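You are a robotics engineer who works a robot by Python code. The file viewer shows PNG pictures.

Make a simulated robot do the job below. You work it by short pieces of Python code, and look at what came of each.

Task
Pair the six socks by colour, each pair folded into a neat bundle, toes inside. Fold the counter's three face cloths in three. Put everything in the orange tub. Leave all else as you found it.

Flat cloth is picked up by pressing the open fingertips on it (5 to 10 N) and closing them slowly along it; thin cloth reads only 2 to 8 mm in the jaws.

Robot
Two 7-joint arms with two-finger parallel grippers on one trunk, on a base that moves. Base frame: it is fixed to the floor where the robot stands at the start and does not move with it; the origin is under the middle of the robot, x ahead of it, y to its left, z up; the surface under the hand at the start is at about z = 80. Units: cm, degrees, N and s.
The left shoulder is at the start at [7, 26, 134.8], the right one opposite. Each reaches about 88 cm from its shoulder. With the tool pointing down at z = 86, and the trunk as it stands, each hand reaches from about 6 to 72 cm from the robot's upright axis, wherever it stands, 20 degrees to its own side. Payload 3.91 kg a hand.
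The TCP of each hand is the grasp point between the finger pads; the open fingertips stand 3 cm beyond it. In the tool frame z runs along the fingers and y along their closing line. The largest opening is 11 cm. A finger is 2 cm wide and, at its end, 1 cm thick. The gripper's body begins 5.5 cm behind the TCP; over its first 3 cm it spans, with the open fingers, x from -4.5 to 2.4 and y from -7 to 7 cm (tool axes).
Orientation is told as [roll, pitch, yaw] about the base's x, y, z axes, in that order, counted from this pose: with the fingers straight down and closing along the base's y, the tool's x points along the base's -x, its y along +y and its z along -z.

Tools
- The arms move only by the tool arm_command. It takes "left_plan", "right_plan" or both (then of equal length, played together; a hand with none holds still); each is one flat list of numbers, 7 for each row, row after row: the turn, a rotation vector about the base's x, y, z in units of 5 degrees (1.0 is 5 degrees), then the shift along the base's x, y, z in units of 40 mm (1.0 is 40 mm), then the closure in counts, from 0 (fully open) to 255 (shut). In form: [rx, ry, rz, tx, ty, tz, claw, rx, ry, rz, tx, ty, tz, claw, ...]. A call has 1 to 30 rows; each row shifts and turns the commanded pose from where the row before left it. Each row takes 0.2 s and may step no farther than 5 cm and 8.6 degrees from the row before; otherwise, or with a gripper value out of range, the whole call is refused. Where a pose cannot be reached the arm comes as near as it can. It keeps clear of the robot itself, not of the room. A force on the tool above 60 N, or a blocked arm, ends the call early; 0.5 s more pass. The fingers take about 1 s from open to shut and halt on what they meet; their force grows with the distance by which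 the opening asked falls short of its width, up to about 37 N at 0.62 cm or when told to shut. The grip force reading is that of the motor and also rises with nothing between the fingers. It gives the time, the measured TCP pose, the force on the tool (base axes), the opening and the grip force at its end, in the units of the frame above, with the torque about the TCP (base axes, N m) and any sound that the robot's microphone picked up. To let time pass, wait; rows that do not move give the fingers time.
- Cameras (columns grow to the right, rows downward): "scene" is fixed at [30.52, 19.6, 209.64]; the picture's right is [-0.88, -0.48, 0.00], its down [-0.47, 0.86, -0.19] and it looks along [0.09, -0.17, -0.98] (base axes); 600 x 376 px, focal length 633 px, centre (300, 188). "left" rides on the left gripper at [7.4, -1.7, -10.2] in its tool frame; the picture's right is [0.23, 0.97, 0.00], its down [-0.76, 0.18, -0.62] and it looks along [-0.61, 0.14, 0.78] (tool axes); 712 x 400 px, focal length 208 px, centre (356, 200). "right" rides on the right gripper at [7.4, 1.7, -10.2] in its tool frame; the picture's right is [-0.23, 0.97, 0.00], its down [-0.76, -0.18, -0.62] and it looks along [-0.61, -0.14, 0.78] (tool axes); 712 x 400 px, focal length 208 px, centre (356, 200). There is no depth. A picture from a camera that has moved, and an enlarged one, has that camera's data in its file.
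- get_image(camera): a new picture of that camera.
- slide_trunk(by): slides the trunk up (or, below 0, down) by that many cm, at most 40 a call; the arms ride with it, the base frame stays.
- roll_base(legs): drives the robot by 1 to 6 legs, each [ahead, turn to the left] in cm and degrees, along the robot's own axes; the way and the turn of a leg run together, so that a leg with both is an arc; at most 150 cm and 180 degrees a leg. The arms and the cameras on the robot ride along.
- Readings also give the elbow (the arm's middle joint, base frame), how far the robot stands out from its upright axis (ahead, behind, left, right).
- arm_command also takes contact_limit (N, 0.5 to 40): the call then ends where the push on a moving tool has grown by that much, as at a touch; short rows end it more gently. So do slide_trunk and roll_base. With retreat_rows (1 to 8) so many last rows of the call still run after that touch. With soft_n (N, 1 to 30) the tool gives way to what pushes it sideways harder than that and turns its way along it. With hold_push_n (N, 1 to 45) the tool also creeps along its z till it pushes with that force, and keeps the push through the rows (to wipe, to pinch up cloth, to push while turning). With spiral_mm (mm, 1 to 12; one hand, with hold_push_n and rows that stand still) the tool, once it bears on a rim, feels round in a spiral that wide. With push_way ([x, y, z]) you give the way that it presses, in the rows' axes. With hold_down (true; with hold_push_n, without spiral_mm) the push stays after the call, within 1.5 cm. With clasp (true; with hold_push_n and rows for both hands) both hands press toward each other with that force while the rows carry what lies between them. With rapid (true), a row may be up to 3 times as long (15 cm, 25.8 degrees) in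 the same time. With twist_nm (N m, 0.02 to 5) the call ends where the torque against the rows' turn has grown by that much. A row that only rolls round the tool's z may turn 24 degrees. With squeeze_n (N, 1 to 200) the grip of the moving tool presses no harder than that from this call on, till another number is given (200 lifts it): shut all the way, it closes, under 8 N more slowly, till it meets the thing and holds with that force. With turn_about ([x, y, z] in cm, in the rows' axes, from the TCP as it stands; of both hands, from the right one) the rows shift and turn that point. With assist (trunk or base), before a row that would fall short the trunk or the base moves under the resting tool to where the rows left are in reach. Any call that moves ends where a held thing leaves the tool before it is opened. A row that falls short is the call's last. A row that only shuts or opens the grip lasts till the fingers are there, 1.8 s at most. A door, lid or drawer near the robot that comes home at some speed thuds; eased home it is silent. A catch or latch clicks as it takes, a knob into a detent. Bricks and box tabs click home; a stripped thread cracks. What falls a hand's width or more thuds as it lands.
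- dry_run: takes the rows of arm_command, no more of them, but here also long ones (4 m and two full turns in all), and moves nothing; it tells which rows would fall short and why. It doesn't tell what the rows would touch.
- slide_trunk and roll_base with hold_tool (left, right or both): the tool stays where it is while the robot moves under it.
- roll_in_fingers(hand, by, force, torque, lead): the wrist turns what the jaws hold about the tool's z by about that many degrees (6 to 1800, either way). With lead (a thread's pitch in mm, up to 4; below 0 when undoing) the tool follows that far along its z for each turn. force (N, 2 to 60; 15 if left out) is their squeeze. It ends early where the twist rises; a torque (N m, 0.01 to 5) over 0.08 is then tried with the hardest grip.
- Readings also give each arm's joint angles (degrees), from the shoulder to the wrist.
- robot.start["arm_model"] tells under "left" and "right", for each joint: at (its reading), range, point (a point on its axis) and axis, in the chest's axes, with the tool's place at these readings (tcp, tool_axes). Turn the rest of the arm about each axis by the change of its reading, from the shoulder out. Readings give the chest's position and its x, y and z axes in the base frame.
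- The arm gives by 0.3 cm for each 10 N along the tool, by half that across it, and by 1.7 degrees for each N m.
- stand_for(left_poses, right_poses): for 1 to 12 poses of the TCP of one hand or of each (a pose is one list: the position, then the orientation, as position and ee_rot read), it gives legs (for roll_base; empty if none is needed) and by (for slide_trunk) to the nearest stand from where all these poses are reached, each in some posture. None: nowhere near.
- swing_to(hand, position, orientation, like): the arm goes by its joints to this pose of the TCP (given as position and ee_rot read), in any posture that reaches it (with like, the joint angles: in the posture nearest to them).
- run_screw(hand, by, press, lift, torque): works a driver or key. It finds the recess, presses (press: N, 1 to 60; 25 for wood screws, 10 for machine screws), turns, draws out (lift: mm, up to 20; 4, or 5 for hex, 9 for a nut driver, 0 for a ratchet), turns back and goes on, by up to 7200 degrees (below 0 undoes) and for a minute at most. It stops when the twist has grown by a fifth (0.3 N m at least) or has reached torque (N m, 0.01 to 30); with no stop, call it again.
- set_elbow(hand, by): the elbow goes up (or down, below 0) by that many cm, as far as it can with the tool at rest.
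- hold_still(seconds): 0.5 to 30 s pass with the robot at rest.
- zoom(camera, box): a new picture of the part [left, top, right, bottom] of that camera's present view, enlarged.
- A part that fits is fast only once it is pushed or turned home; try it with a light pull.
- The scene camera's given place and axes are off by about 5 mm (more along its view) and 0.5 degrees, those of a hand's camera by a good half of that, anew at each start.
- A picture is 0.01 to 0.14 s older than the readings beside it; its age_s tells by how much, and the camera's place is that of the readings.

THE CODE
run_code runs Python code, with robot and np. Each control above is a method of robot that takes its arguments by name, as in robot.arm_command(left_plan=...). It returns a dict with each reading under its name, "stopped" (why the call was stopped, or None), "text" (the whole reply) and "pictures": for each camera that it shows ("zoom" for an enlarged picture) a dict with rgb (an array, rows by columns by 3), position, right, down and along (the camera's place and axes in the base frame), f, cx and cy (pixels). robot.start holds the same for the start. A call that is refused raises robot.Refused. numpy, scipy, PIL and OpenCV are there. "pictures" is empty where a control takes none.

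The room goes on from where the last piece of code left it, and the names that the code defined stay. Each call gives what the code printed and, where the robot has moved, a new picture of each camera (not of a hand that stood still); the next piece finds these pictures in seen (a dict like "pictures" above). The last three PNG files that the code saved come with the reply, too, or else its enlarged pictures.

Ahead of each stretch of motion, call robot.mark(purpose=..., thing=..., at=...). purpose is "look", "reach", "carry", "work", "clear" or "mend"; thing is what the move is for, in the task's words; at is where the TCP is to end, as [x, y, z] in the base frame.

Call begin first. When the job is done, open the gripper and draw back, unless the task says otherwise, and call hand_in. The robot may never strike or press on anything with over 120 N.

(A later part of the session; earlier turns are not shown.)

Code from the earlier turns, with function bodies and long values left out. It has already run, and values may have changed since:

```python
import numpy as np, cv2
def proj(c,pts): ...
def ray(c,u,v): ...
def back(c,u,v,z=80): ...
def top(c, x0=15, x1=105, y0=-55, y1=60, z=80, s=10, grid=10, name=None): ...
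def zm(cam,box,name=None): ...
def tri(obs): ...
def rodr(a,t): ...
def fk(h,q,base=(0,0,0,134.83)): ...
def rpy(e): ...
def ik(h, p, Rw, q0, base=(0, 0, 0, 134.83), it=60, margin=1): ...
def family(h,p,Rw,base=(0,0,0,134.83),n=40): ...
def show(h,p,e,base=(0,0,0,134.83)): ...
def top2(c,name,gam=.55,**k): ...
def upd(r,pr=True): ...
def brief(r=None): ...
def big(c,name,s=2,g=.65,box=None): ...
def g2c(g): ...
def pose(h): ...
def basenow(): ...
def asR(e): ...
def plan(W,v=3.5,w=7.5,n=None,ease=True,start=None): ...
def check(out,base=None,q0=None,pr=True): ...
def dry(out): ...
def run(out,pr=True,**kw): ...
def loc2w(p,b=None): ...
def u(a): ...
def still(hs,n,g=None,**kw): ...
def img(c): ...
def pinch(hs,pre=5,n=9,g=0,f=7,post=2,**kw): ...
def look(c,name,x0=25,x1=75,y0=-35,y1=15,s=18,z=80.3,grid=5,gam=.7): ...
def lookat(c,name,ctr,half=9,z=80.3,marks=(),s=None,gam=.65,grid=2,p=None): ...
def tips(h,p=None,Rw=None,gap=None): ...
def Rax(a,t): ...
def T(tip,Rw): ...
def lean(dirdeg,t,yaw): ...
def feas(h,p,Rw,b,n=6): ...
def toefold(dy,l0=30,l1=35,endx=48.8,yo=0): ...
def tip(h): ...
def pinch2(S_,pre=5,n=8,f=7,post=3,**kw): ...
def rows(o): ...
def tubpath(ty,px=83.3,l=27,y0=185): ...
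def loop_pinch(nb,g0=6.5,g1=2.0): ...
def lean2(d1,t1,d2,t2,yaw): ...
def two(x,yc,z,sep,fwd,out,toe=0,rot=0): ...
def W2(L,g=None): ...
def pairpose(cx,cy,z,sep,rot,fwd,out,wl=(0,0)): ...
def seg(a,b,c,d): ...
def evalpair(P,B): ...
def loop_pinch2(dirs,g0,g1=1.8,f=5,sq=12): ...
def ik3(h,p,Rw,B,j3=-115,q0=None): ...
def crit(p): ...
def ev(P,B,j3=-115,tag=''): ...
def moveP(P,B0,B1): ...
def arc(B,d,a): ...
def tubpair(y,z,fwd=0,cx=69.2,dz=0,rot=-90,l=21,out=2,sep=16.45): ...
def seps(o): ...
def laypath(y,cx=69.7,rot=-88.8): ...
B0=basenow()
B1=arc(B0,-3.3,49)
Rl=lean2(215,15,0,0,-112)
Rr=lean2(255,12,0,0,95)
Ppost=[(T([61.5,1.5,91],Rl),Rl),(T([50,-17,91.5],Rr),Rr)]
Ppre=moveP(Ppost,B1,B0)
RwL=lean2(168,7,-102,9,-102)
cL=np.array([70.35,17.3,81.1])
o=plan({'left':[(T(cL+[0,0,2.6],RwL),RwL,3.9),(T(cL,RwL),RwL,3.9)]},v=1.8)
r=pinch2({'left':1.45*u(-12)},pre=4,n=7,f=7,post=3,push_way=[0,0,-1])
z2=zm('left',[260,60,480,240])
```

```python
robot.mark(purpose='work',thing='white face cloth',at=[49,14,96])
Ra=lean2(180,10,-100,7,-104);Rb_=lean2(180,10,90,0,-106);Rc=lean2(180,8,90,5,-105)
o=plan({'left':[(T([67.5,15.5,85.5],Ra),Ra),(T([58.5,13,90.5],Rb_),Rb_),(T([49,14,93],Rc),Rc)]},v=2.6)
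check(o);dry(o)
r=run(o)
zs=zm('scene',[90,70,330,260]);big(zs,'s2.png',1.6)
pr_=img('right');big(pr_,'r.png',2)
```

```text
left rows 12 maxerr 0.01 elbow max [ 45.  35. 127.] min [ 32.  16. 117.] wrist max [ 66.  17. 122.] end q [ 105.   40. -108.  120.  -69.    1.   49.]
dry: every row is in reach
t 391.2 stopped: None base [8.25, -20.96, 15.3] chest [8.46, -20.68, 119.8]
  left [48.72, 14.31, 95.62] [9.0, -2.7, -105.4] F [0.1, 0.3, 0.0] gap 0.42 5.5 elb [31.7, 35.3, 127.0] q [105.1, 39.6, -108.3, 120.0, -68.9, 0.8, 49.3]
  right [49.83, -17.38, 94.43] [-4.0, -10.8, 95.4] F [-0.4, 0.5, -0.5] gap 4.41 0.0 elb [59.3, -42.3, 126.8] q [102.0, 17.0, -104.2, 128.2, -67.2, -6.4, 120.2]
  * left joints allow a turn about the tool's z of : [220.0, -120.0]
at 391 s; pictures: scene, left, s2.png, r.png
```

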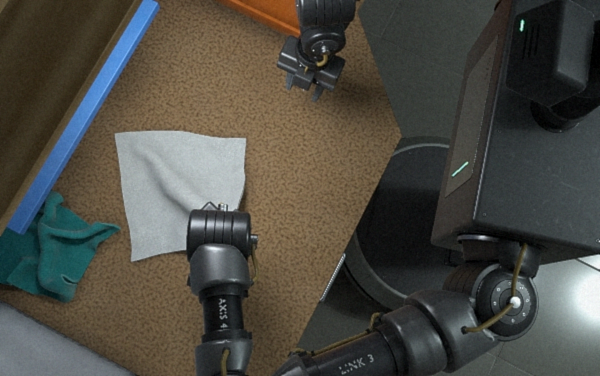

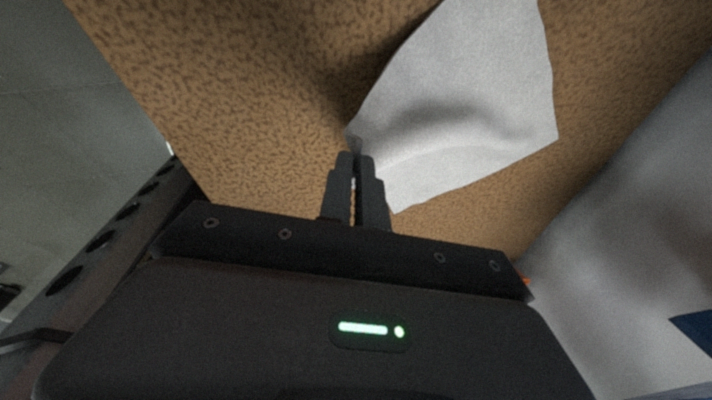

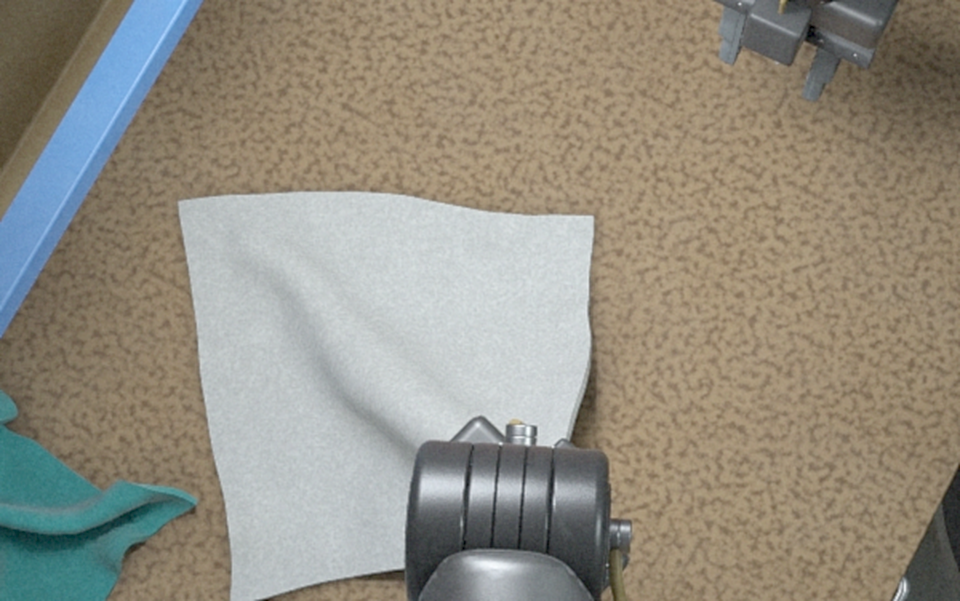

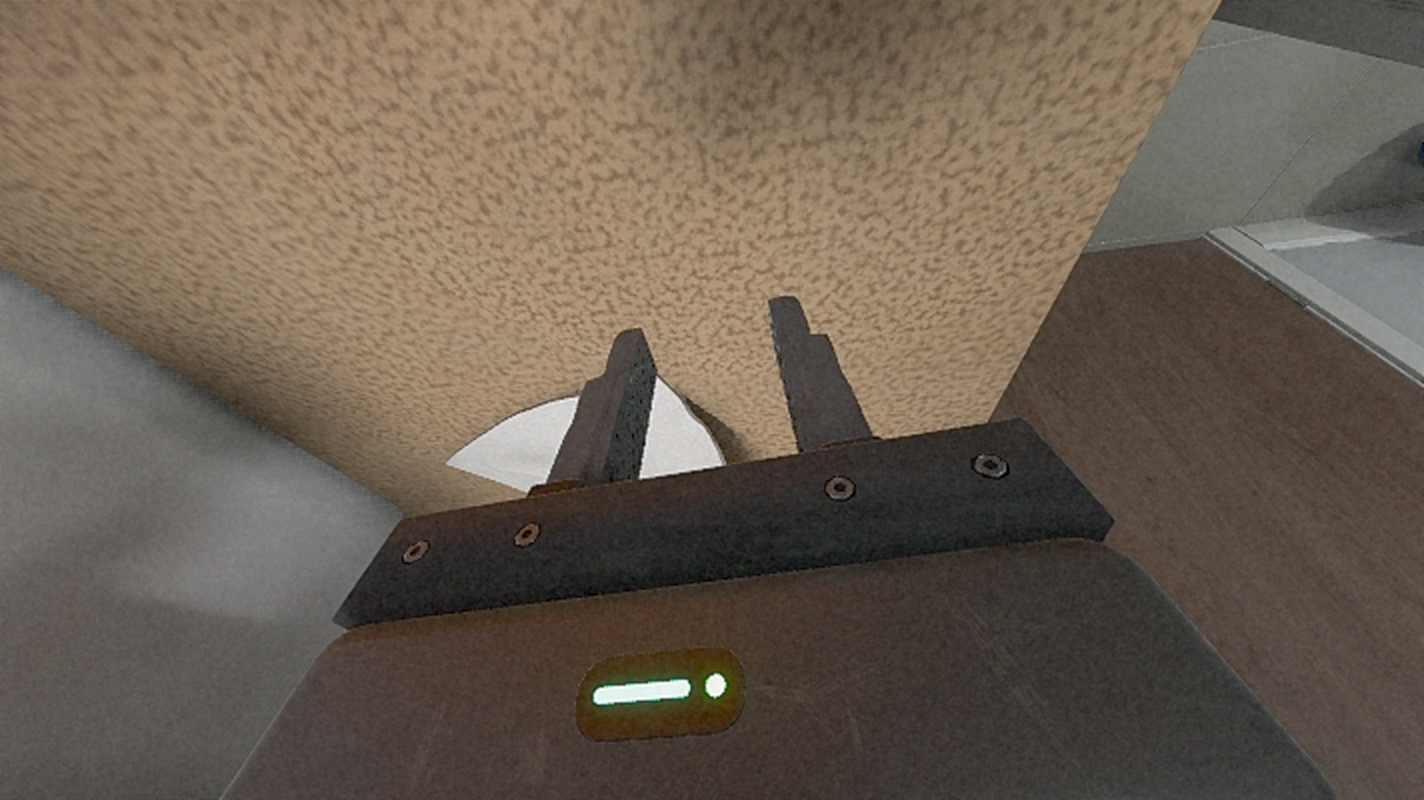

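```python
lookat('scene','p.png',(63,9),half=19,z=80.5,p=zs,s=24)
c0=back(zs,594/1.6,215/1.6,80.5);ca=back(zs,588/1.6,310/1.6,80.5);cb=back(zs,500/1.6,213/1.6,80.5);cc=back(zs,179/1.6,201/1.6,80.5)
ang=lambda v:np.degrees(np.arctan2(v[1],v[0]))
print(c0,ang(ca-c0),ang(cb-c0),np.linalg.norm(cc-c0),np.linalg.norm(tip('left')-c0))
```

```text
[57.7182835  -6.16812677 80.5       ] 116.2679405068367 27.575738720604097 27.735529172693333 25.106620576885152
at 391 s; pictures: p.png
```

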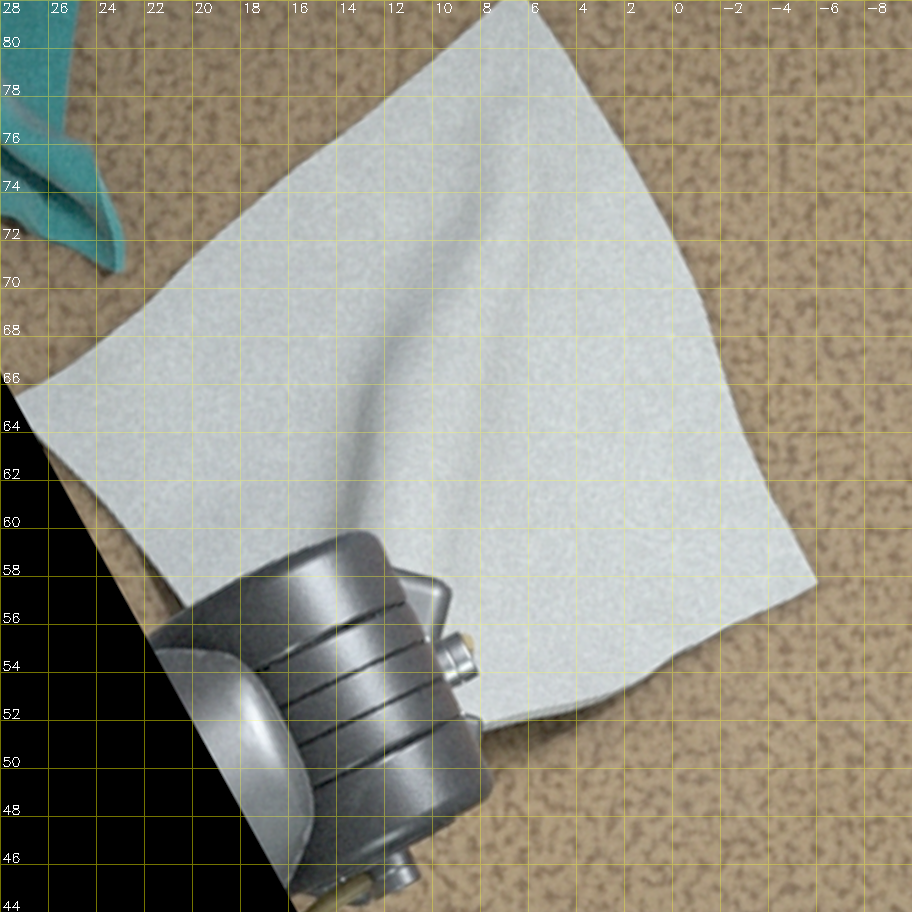

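```python
def cornerpose(h,c,frame,far=False,al=22):
    """frame: direction of the cloth's side edges (away from the robot). Gives tip centre, turn, closing direction inward."""
    sy=-1 if h=='left' else 1      # inward along the held edge
    sx=-1 if far else 1
    ctr=np.r_[c[:2],80.9]+1.1*sx*u(frame)+0.9*sy*u(frame+90)
    din=frame+(0 if not far else 180)+al*sy*sx
    line=frame+al*sy*sx
    Rw=lean2(din+180,5,line-90*sy,4,line+90*sy)
    return ctr,Rw,din
cR,Rr,dR=cornerpose('right',[57.4,-5.8],27)
print(cR,dR)
robot.mark(purpose='reach',thing='white face cloth',at=[float(x) for x in T(cR,Rr)])
o=plan({'right':[(T(cR+[-.3,-.6,3.4],Rr),Rr,3.8)]},v=2.8)
check(o);dry(o)
r=run(o)
z1=zm('right',[280,70,460,220])
lookat('right','r2.png',(59,-4),half=5,z=80.5,marks=tips('right',T(cR,Rr),Rr,3.8),p=z1,s=70)
```

```text
[57.97151573 -4.49870458 80.9       ] 49
right rows 8 maxerr 0.01 elbow max [ 59. -30. 127.] min [ 57. -42. 122.] wrist max [ 57.  -9. 121.] end q [  96.   -1. -113.   86.  -61.    6.   55.]
dry: every row is in reach
t 393.5 stopped: None base [8.25, -20.96, 15.3] chest [8.44, -20.67, 119.8]
  left [48.7, 14.31, 95.62] [9.0, -2.7, -105.4] F [0.2, 0.0, 0.3] gap 0.42 6.3 elb [31.7, 35.2, 127.0] q [105.1, 39.5, -108.3, 120.0, -68.9, 0.8, 49.3]
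  right [57.62, -5.43, 87.26] [-5.0, -4.0, 139.4] F [-0.3, 0.4, 0.0] gap 3.81 0.1 elb [57.5, -30.5, 122.1] q [95.3, -1.2, -112.5, 85.8, -61.6, 5.2, 54.1]
  * right joints allow a turn about the tool's z of : [120.0, -240.0]
at 394 s; pictures: scene, right, r2.png
```

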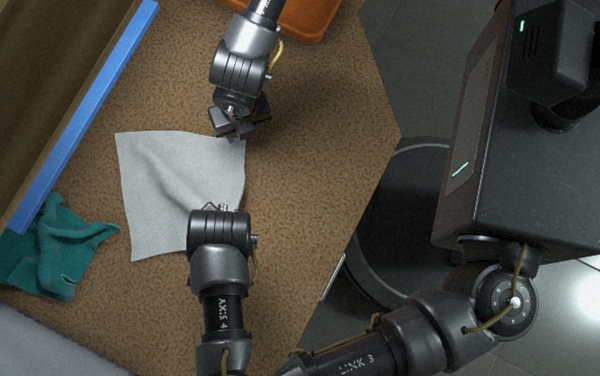

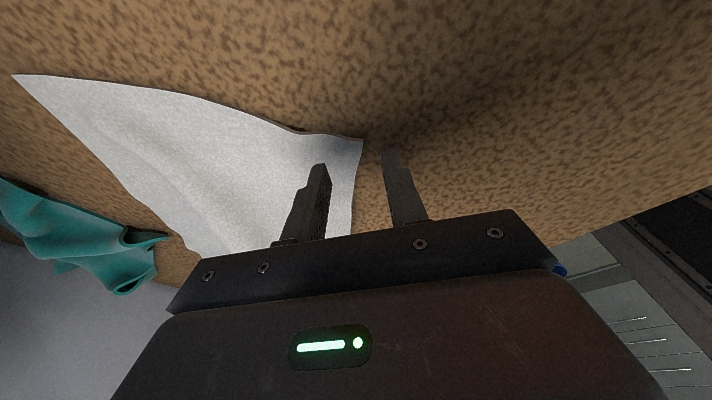

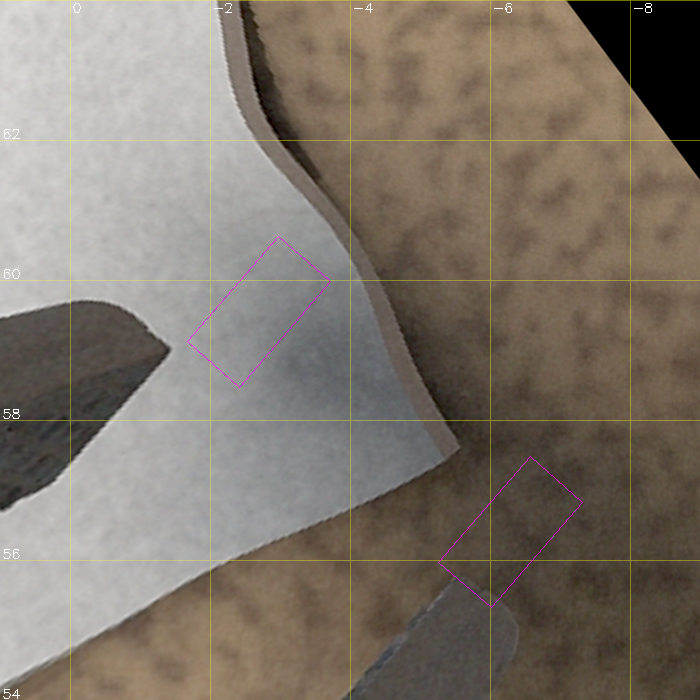

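```python
cR=cR+[0.1,0.3,0]
r=run(plan({'right':[(T(cR,Rr),Rr,3.8)]},v=2),pr=False)
r=pinch2({'right':1.35*u(dR)},pre=4,n=7,f=7,post=3,push_way=[0,0,-1])
print(tip('right'),tip('left'),np.linalg.norm(tip('right')-tip('left')))
z1=zm('right',[260,70,460,240]);big(z1,'z1.png',1.2,g=.6)
sep=24.3;yc=-7
L=[two(54.5,2.5,94,sep,-7,12,6,rot=22),two(57.5,-6.5,101,sep,-9,16,2,rot=1),two(52.5,-7.6,96.5,sep,-9,16,0,rot=-1),two(45,yc,89.7,sep,-8,16),two(40,yc,84.5,sep,-8,16)]
o=plan(W2(L),v=2.6)
check(o);dry(o);print(seps(o))
```

```text
t 397.8 stopped: None base [8.25, -20.96, 15.3] chest [8.37, -20.73, 119.97]
  left [48.64, 14.27, 95.65] [9.0, -2.7, -105.4] F [0.0, 0.3, 0.0] gap 0.42 6.1 elb [31.8, 35.3, 127.0] q [104.9, 39.5, -108.3, 120.0, -68.8, 0.6, 49.2]
  right [58.87, -3.59, 83.31] [-4.9, -3.8, 139.1] F [-2.8, -2.5, 7.3] gap 0.39 36.8 elb [56.5, -28.0, 119.3] q [91.0, -5.4, -116.2, 75.6, -58.5, 6.2, 49.5]
  * left_mean force : [-0.08, 0.25, 0.25]
  * right_mean force : [-2.7, -2.59, 7.45]
  * right joints allow a turn about the tool's z of : [130.0, -240.0]
[58.88804699 -3.26661104 80.3275356 ] [49.05538706 14.01080568 92.69022435] 23.40996375558771
left rows 22 maxerr 0.02 elbow max [ 36.  36. 130.] min [ 30.  30. 119.] wrist max [ 51.  18. 129.] end q [  89.   40. -109.  136.  -59.  -18.   73.]
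right rows 22 maxerr 0.41 elbow max [ 59. -24. 136.] min [ 52. -50. 119.] wrist max [ 58.  -7. 129.] end q [ 114.  -16. -146.  143.  -24.  -42.  144.]
dry: every row is in reach
[23.4 23.  22.4 22.1 22.3 22.8 23.7 24.7 24.9 24.8 24.5 24.3 24.3 24.3
 24.3 24.3 24.3 24.3 24.3 24.3 24.3 24.3 24.3]
at 398 s; pictures: scene, right, z1.png
```

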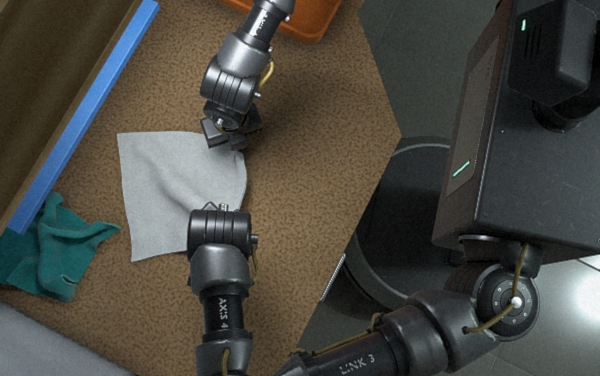

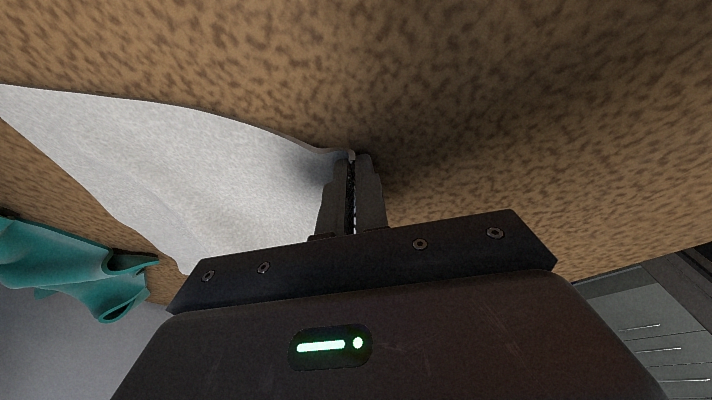

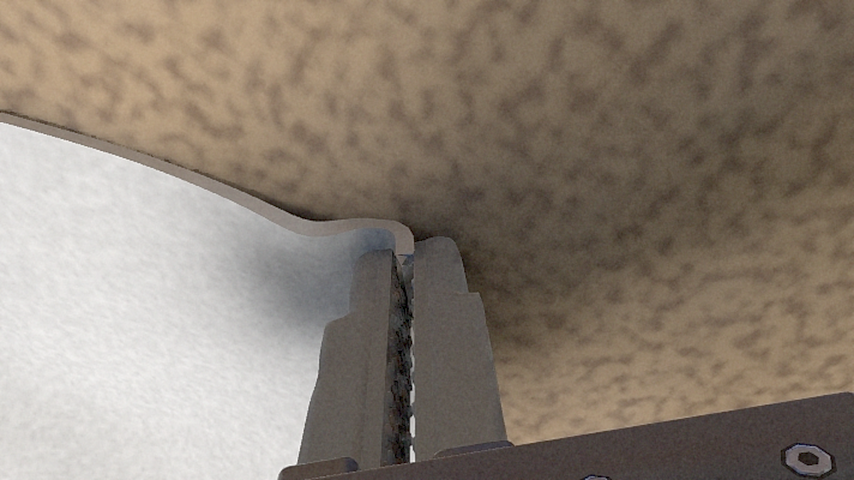

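```python
L=[two(54.5,2.5,94,23.6,-7,12,6,rot=22),two(57.8,-6.5,101,sep,-9,16,2,rot=1),two(53,-7.6,96.5,sep,-8,16,0,rot=-1),two(45.3,yc,89.7,sep,-6,16),two(40.3,yc,84.6,sep,-4,15)]
o=plan(W2(L),v=2.6)
dry(o);print(seps(o))
robot.mark(purpose='work',thing='white face cloth',at=[40,-20,87.4])
r=run(o)
zs=zm('scene',[180,30,400,250]);big(zs,'s2.png',1.6)
lookat('scene','p.png',(52,-6),half=18,z=80.5,p=zs,s=25)
```

```text
dry: every row is in reach
[23.4 22.9 22.2 21.8 21.9 22.4 23.1 23.9 24.2 24.3 24.3 24.3 24.3 24.3
 24.3 24.3 24.3 24.3 24.3 24.3 24.3 24.3 24.3]
t 402.7 stopped: None base [8.25, -20.96, 15.3] chest [8.45, -20.72, 119.69]
  left [40.11, 5.96, 87.44] [3.9, -15.1, -90.3] F [-0.3, -0.4, 0.4] gap 0.36 3.3 elb [33.2, 34.9, 119.1] q [90.6, 38.3, -108.4, 132.8, -60.4, -11.8, 74.7]
  right [40.21, -19.89, 87.25] [-4.2, -15.1, 90.5] F [-0.2, 0.4, -0.2] gap 0.36 37.7 elb [59.1, -35.7, 119.9] q [92.2, 7.1, -113.2, 143.5, -69.2, -31.9, 146.9]
  * left joints allow a turn about the tool's z of : [240.0, -90.0]
  * right joints allow a turn about the tool's z of : [20.0, -320.0]
at 403 s; pictures: scene, right, left, s2.png, p.png
```

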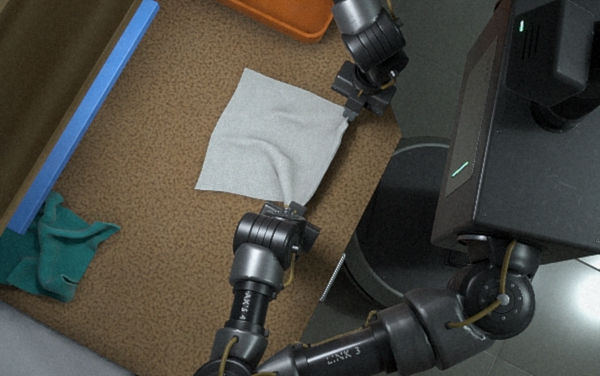

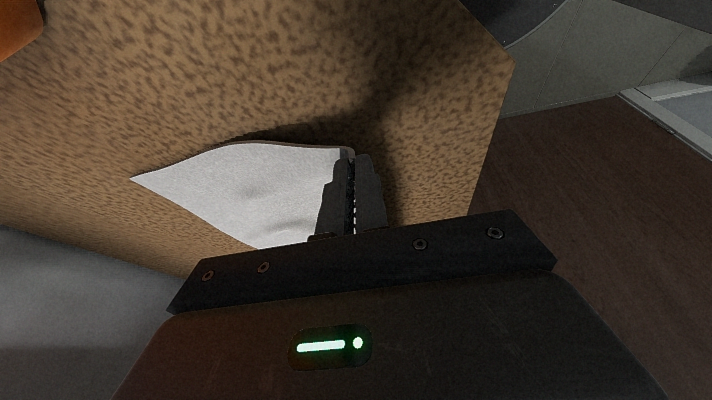

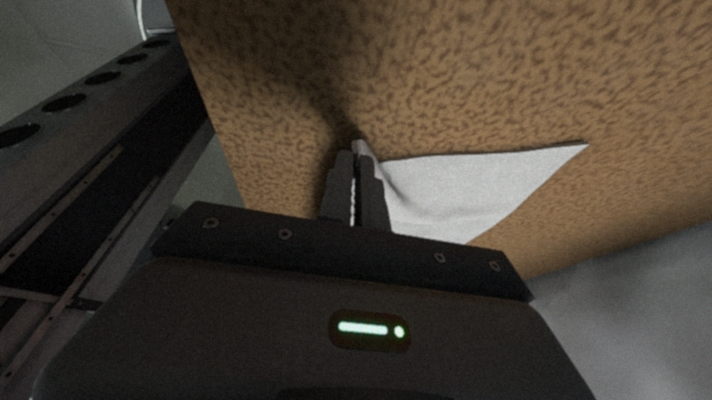

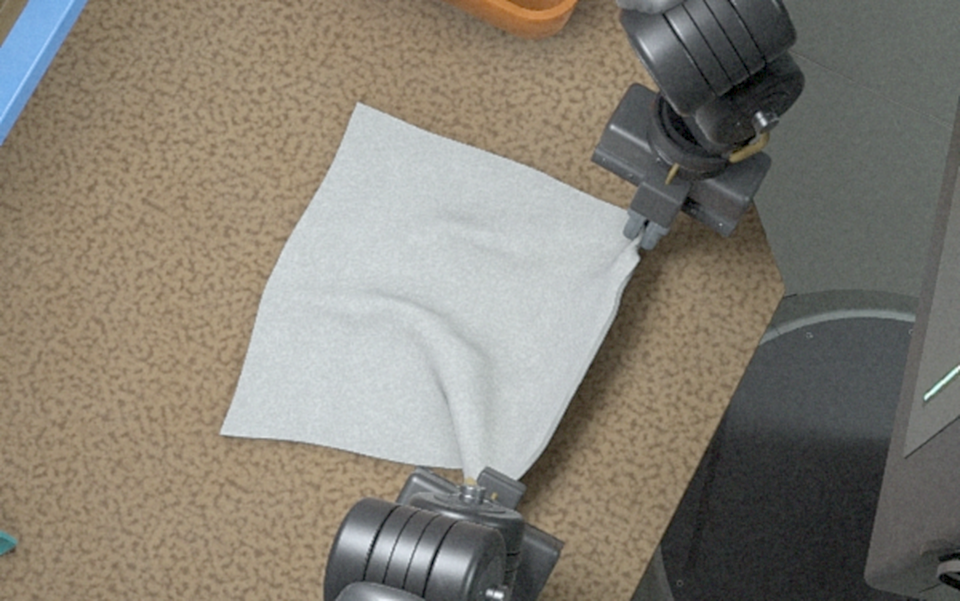

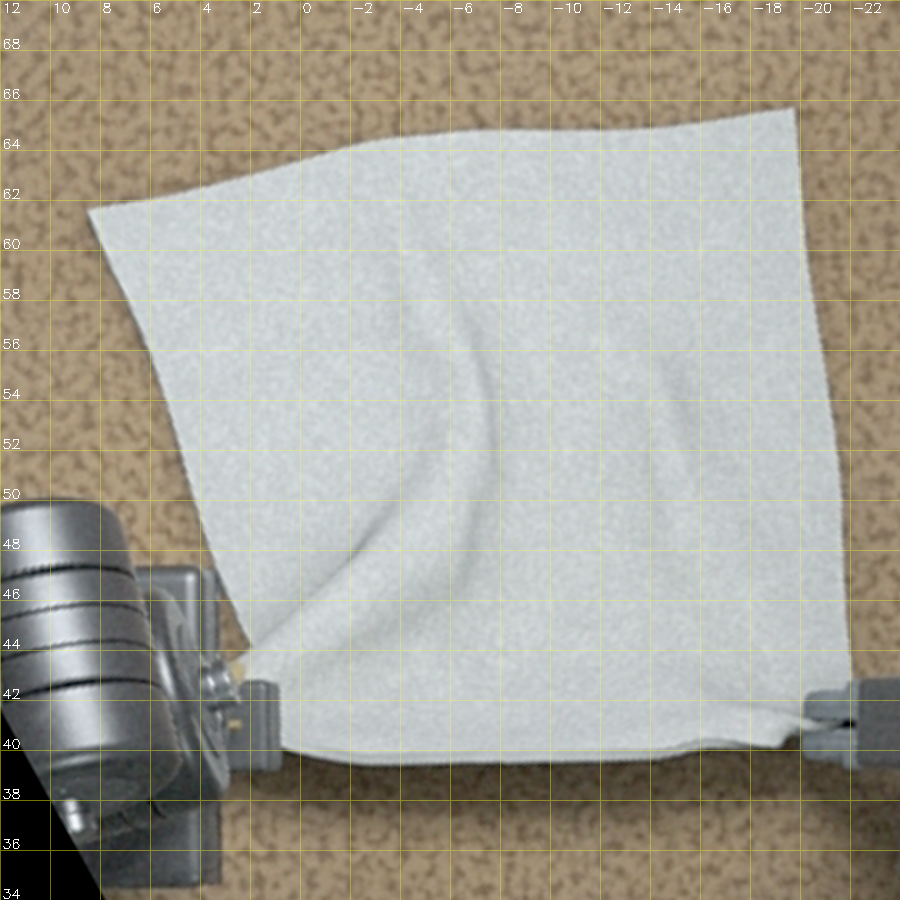

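```python
z2=zm('left',[300,110,440,230]);big(z2,'z2.png',1.6,g=.75)
z3=zm('scene',[255,165,335,235]);big(z3,'z3.png',1.6,g=.9)
z1=zm('right',[200,120,400,255]);big(z1,'z1.png',1.5,g=.8)
```

```text
at 403 s; pictures: z2.png, z3.png, z1.png
```

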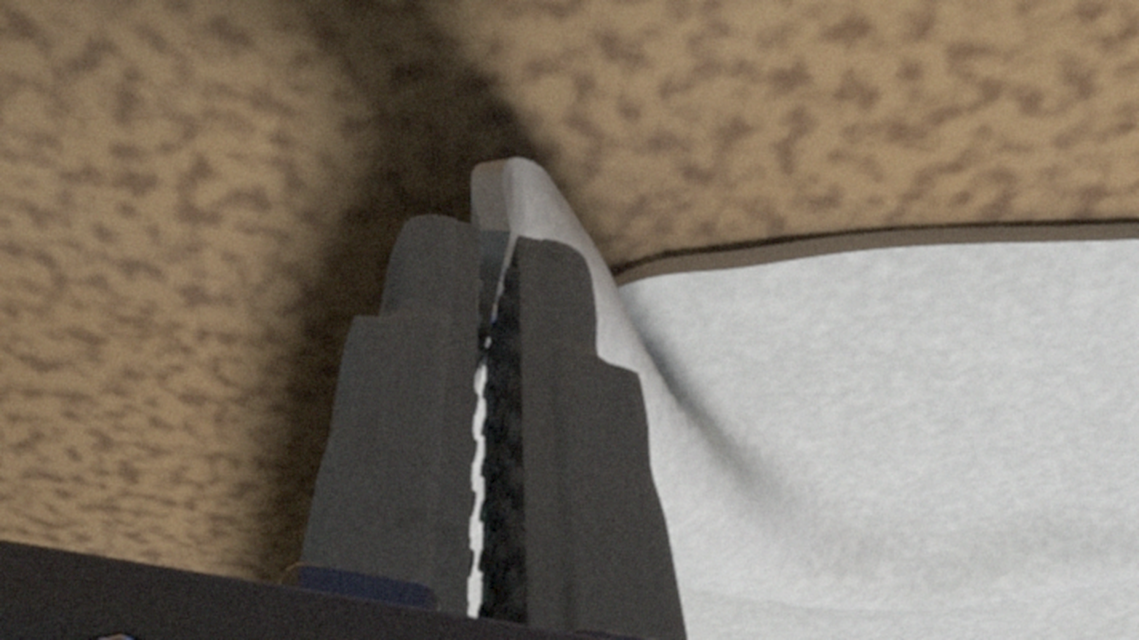

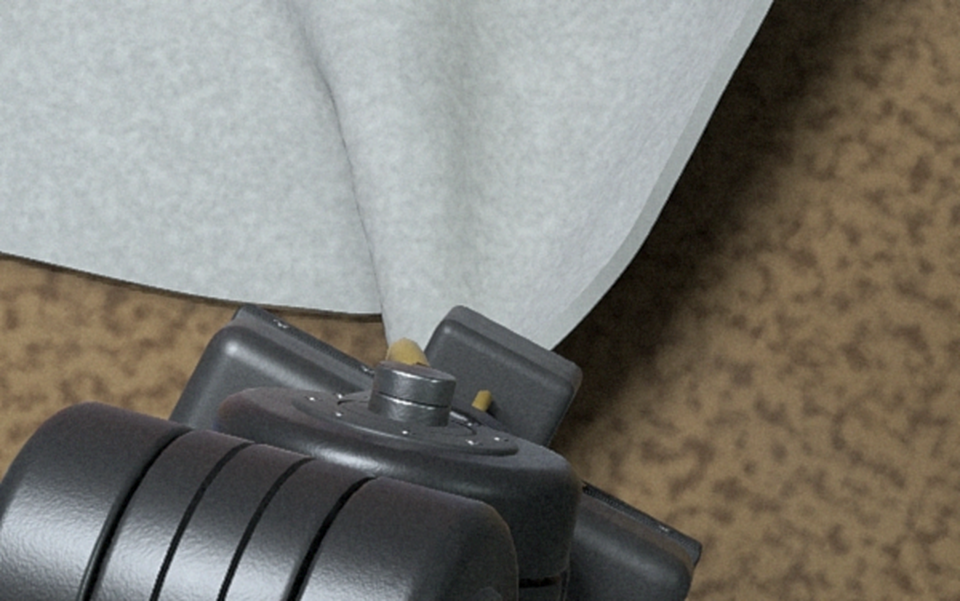

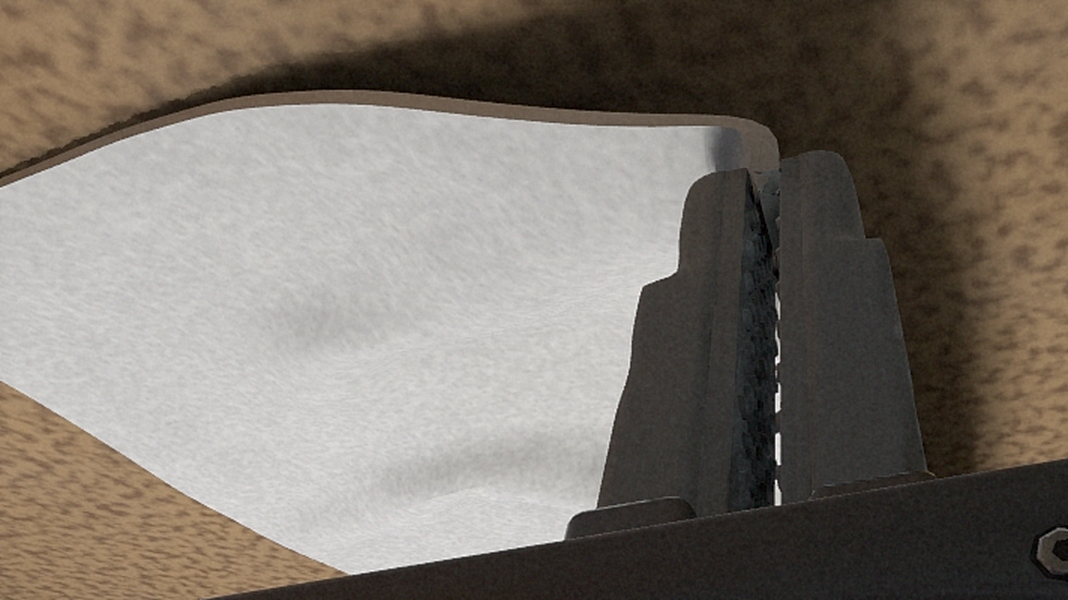

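```python
Rl=lean2(188,12,98,14,-108)
Rr=lean2(186,4,-84,15,98)
o=plan({'left':[(T([35.6,4.6,83.3],Rl),Rl)],'right':[(T([39.6,-19.3,83.6],Rr),Rr)]},v=1.4,w=5)
check(o);dry(o);print(seps(o))
```

```text
left rows 6 maxerr 1.21 elbow max [ 38.  35. 127.] min [ 33.  29. 118.] wrist max [ 40.  13. 113.] end q [ 105.   24. -146.  143.  -27.  -36.   58.]
right rows 6 maxerr 0.02 elbow max [ 59. -34. 123.] min [ 59. -35. 122.] wrist max [ 41. -23. 113.] end q [  95.    6. -120.  143.  -60.  -34.  136.]
dry: left hand would fall short: row 5, 6 (row 5: joint 3, 4 at its end (1 is at the shoulder); short by 0.4 cm and 1.0 degrees; the last pose is in reach with the trunk moved by 5.0 cm; with assist the robot looks for a place from which the rows are in reach)
[24.3 24.3 24.2 24.2 24.2 24.2 24.2]
at 403 s; pictures: scene
```

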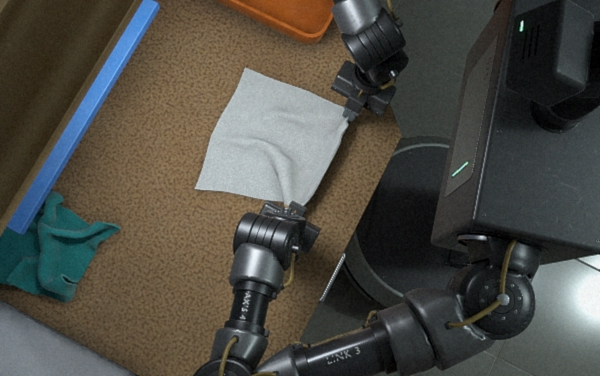

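```python
Rl=lean2(188,3,98,14,-108)
o=plan({'left':[(T([35.6,4.6,83.3],Rl),Rl)],'right':[(T([39.6,-19.3,83.6],Rr),Rr)]},v=1.4,w=5)
d_=robot.dry_run(**{h+'_plan':[float(x) for x in rows(v_).ravel()] for h,v_ in o.items()})['text'];print(d_)
if 'every row' in d_:
    robot.mark(purpose='mend',thing='white face cloth',at=[35.4,5.3,86.2])
    r=run(o)
    zs=zm('scene',[180,30,400,250]);big(zs,'s2.png',1.6,g=.9)
    lookat('scene','p.png',(50,-6),half=18,z=80.5,p=zs,s=25,gam=.9)
    z2=zm('left',[280,90,500,250]);big(z2,'z2.png',1.4,g=.75)
```

```text
every row is in reach
t 404.3 stopped: None base [8.25, -20.96, 15.3] chest [8.44, -20.71, 119.69]
  left [35.33, 5.3, 86.24] [9.1, -11.3, -108.7] F [0.1, -0.1, 0.5] gap 0.36 4.0 elb [33.6, 34.4, 117.4] q [87.8, 37.1, -110.1, 142.0, -63.0, -21.8, 65.0]
  right [39.49, -20.06, 86.39] [-4.3, -14.9, 98.3] F [-0.3, 0.5, -0.3] gap 0.36 36.8 elb [59.3, -36.7, 118.2] q [89.6, 8.5, -112.6, 143.0, -68.8, -32.2, 136.7]
  * left joints allow a turn about the tool's z of : [230.0, -110.0]
  * right joints allow a turn about the tool's z of : [30.0, -310.0]
at 405 s; pictures: scene, right, left, s2.png, p.png, z2.png
```

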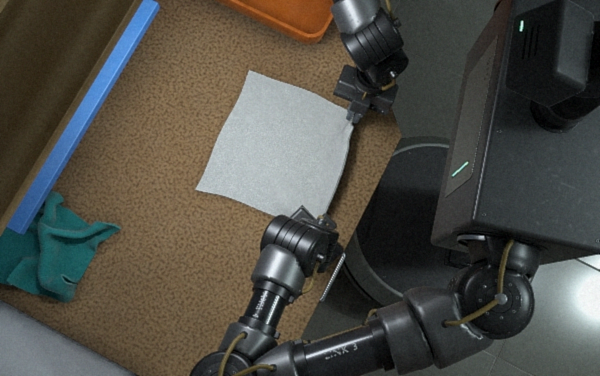

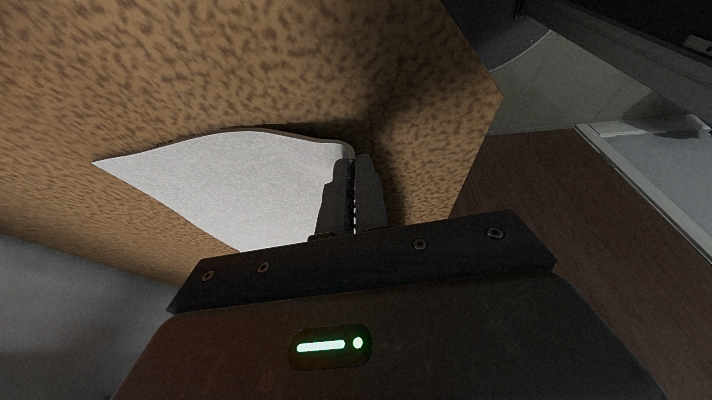

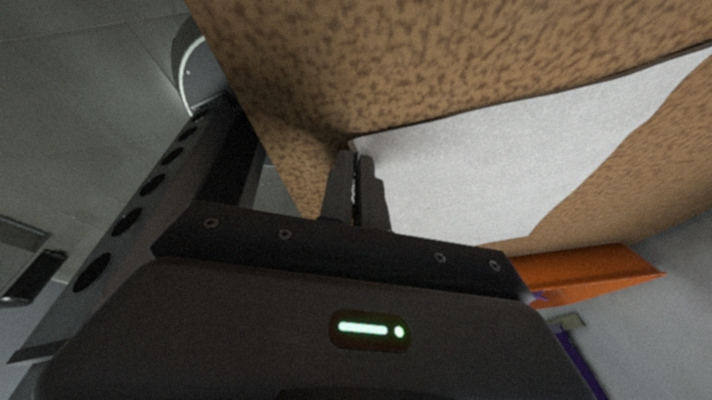

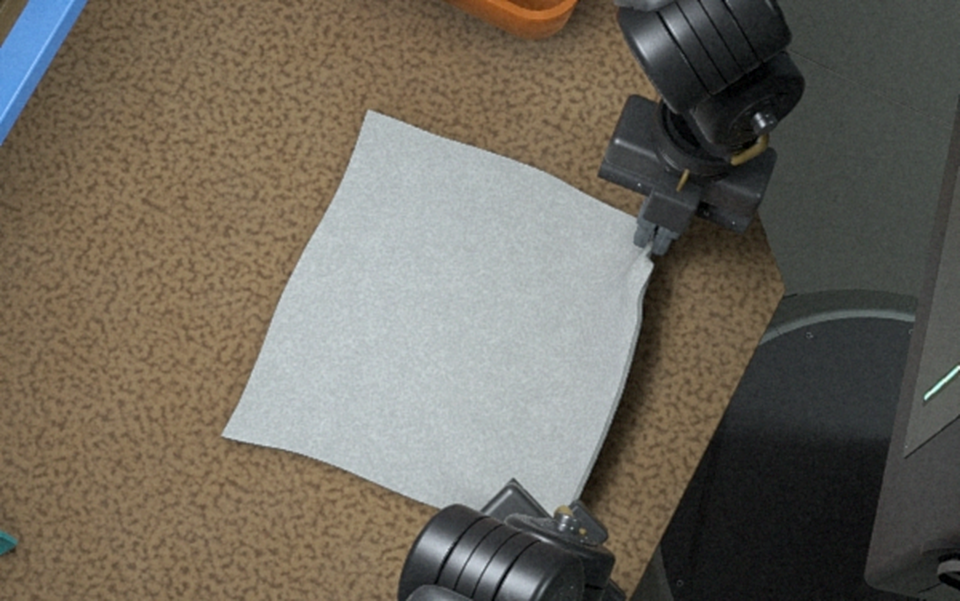

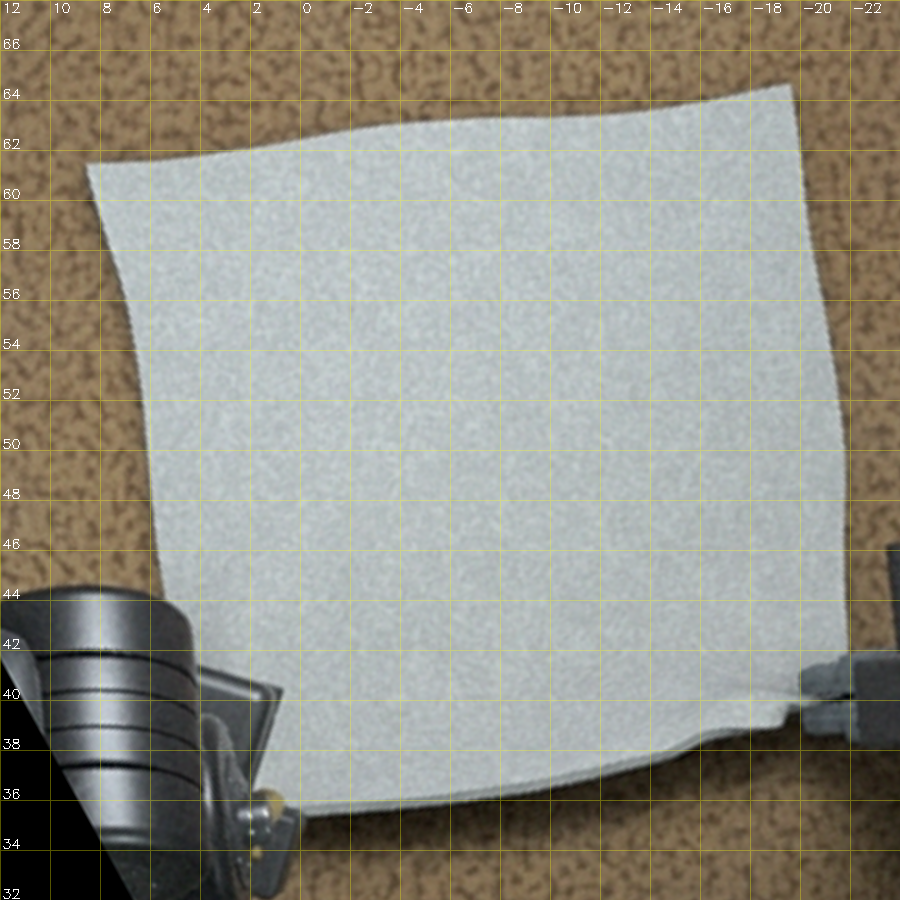

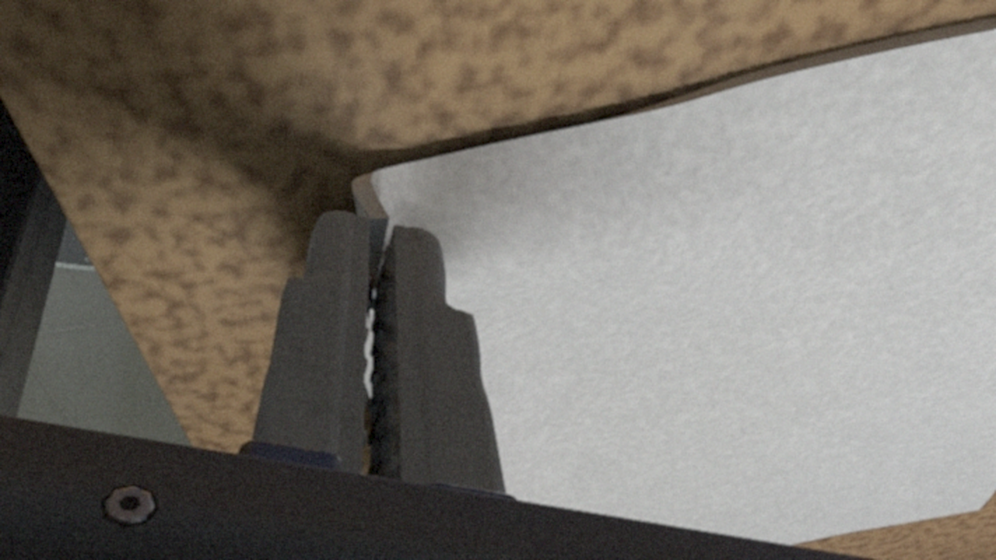

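```python
sep=24.5
robot.mark(purpose='work',thing='white face cloth',at=[51,-20.5,85])
L=[two(39.7,-7.4,86.8,sep,2,16,5,rot=8),two(44.3,-7.4,88.2,sep,12,18,0,rot=6.5),two(48.0,-7.5,85.9,sep,17,18,0,rot=5),two(49.5,-7.5,82.2,sep,14,16,0,rot=4)]
o=plan(W2(L),v=1.7,w=5)
dry(o);print(seps(o))
r=run(o)
zs=zm('scene',[180,30,400,250]);lookat('scene','p.png',(52,-6),half=17,z=81,p=zs,s=26,gam=.9)
z1=zm('right',[200,60,500,260]);big(z1,'z1.png',1.3,g=.7)
z2=zm('left',[220,60,520,260]);big(z2,'z2.png',1.3,g=.7)
```

```text
dry: every row is in reach
[24.2 24.2 24.3 24.4 24.4 24.5 24.5 24.5 24.5 24.5 24.5 24.5 24.5 24.5
 24.5 24.5]
t 408.0 stopped: None base [8.25, -20.96, 15.3] chest [8.43, -20.71, 119.3]
  left [49.32, 5.58, 85.01] [-14.3, -15.9, -84.1] F [0.0, 0.2, 0.3] gap 0.24 36.9 elb [39.0, 28.6, 119.1] q [91.5, 25.1, -112.3, 98.1, -60.8, 18.3, 62.1]
  right [51.06, -20.48, 85.02] [14.2, -15.8, 92.2] F [-0.2, 0.2, -0.3] gap 0.36 37.2 elb [59.5, -49.6, 117.0] q [87.7, 28.3, -107.4, 114.3, -56.6, 2.8, 95.1]
  * left joints allow a turn about the tool's z of : [240.0, -110.0]
  * right joints allow a turn about the tool's z of : [80.0, -270.0]
at 408 s; pictures: scene, right, left, p.png, z1.png, z2.png
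```

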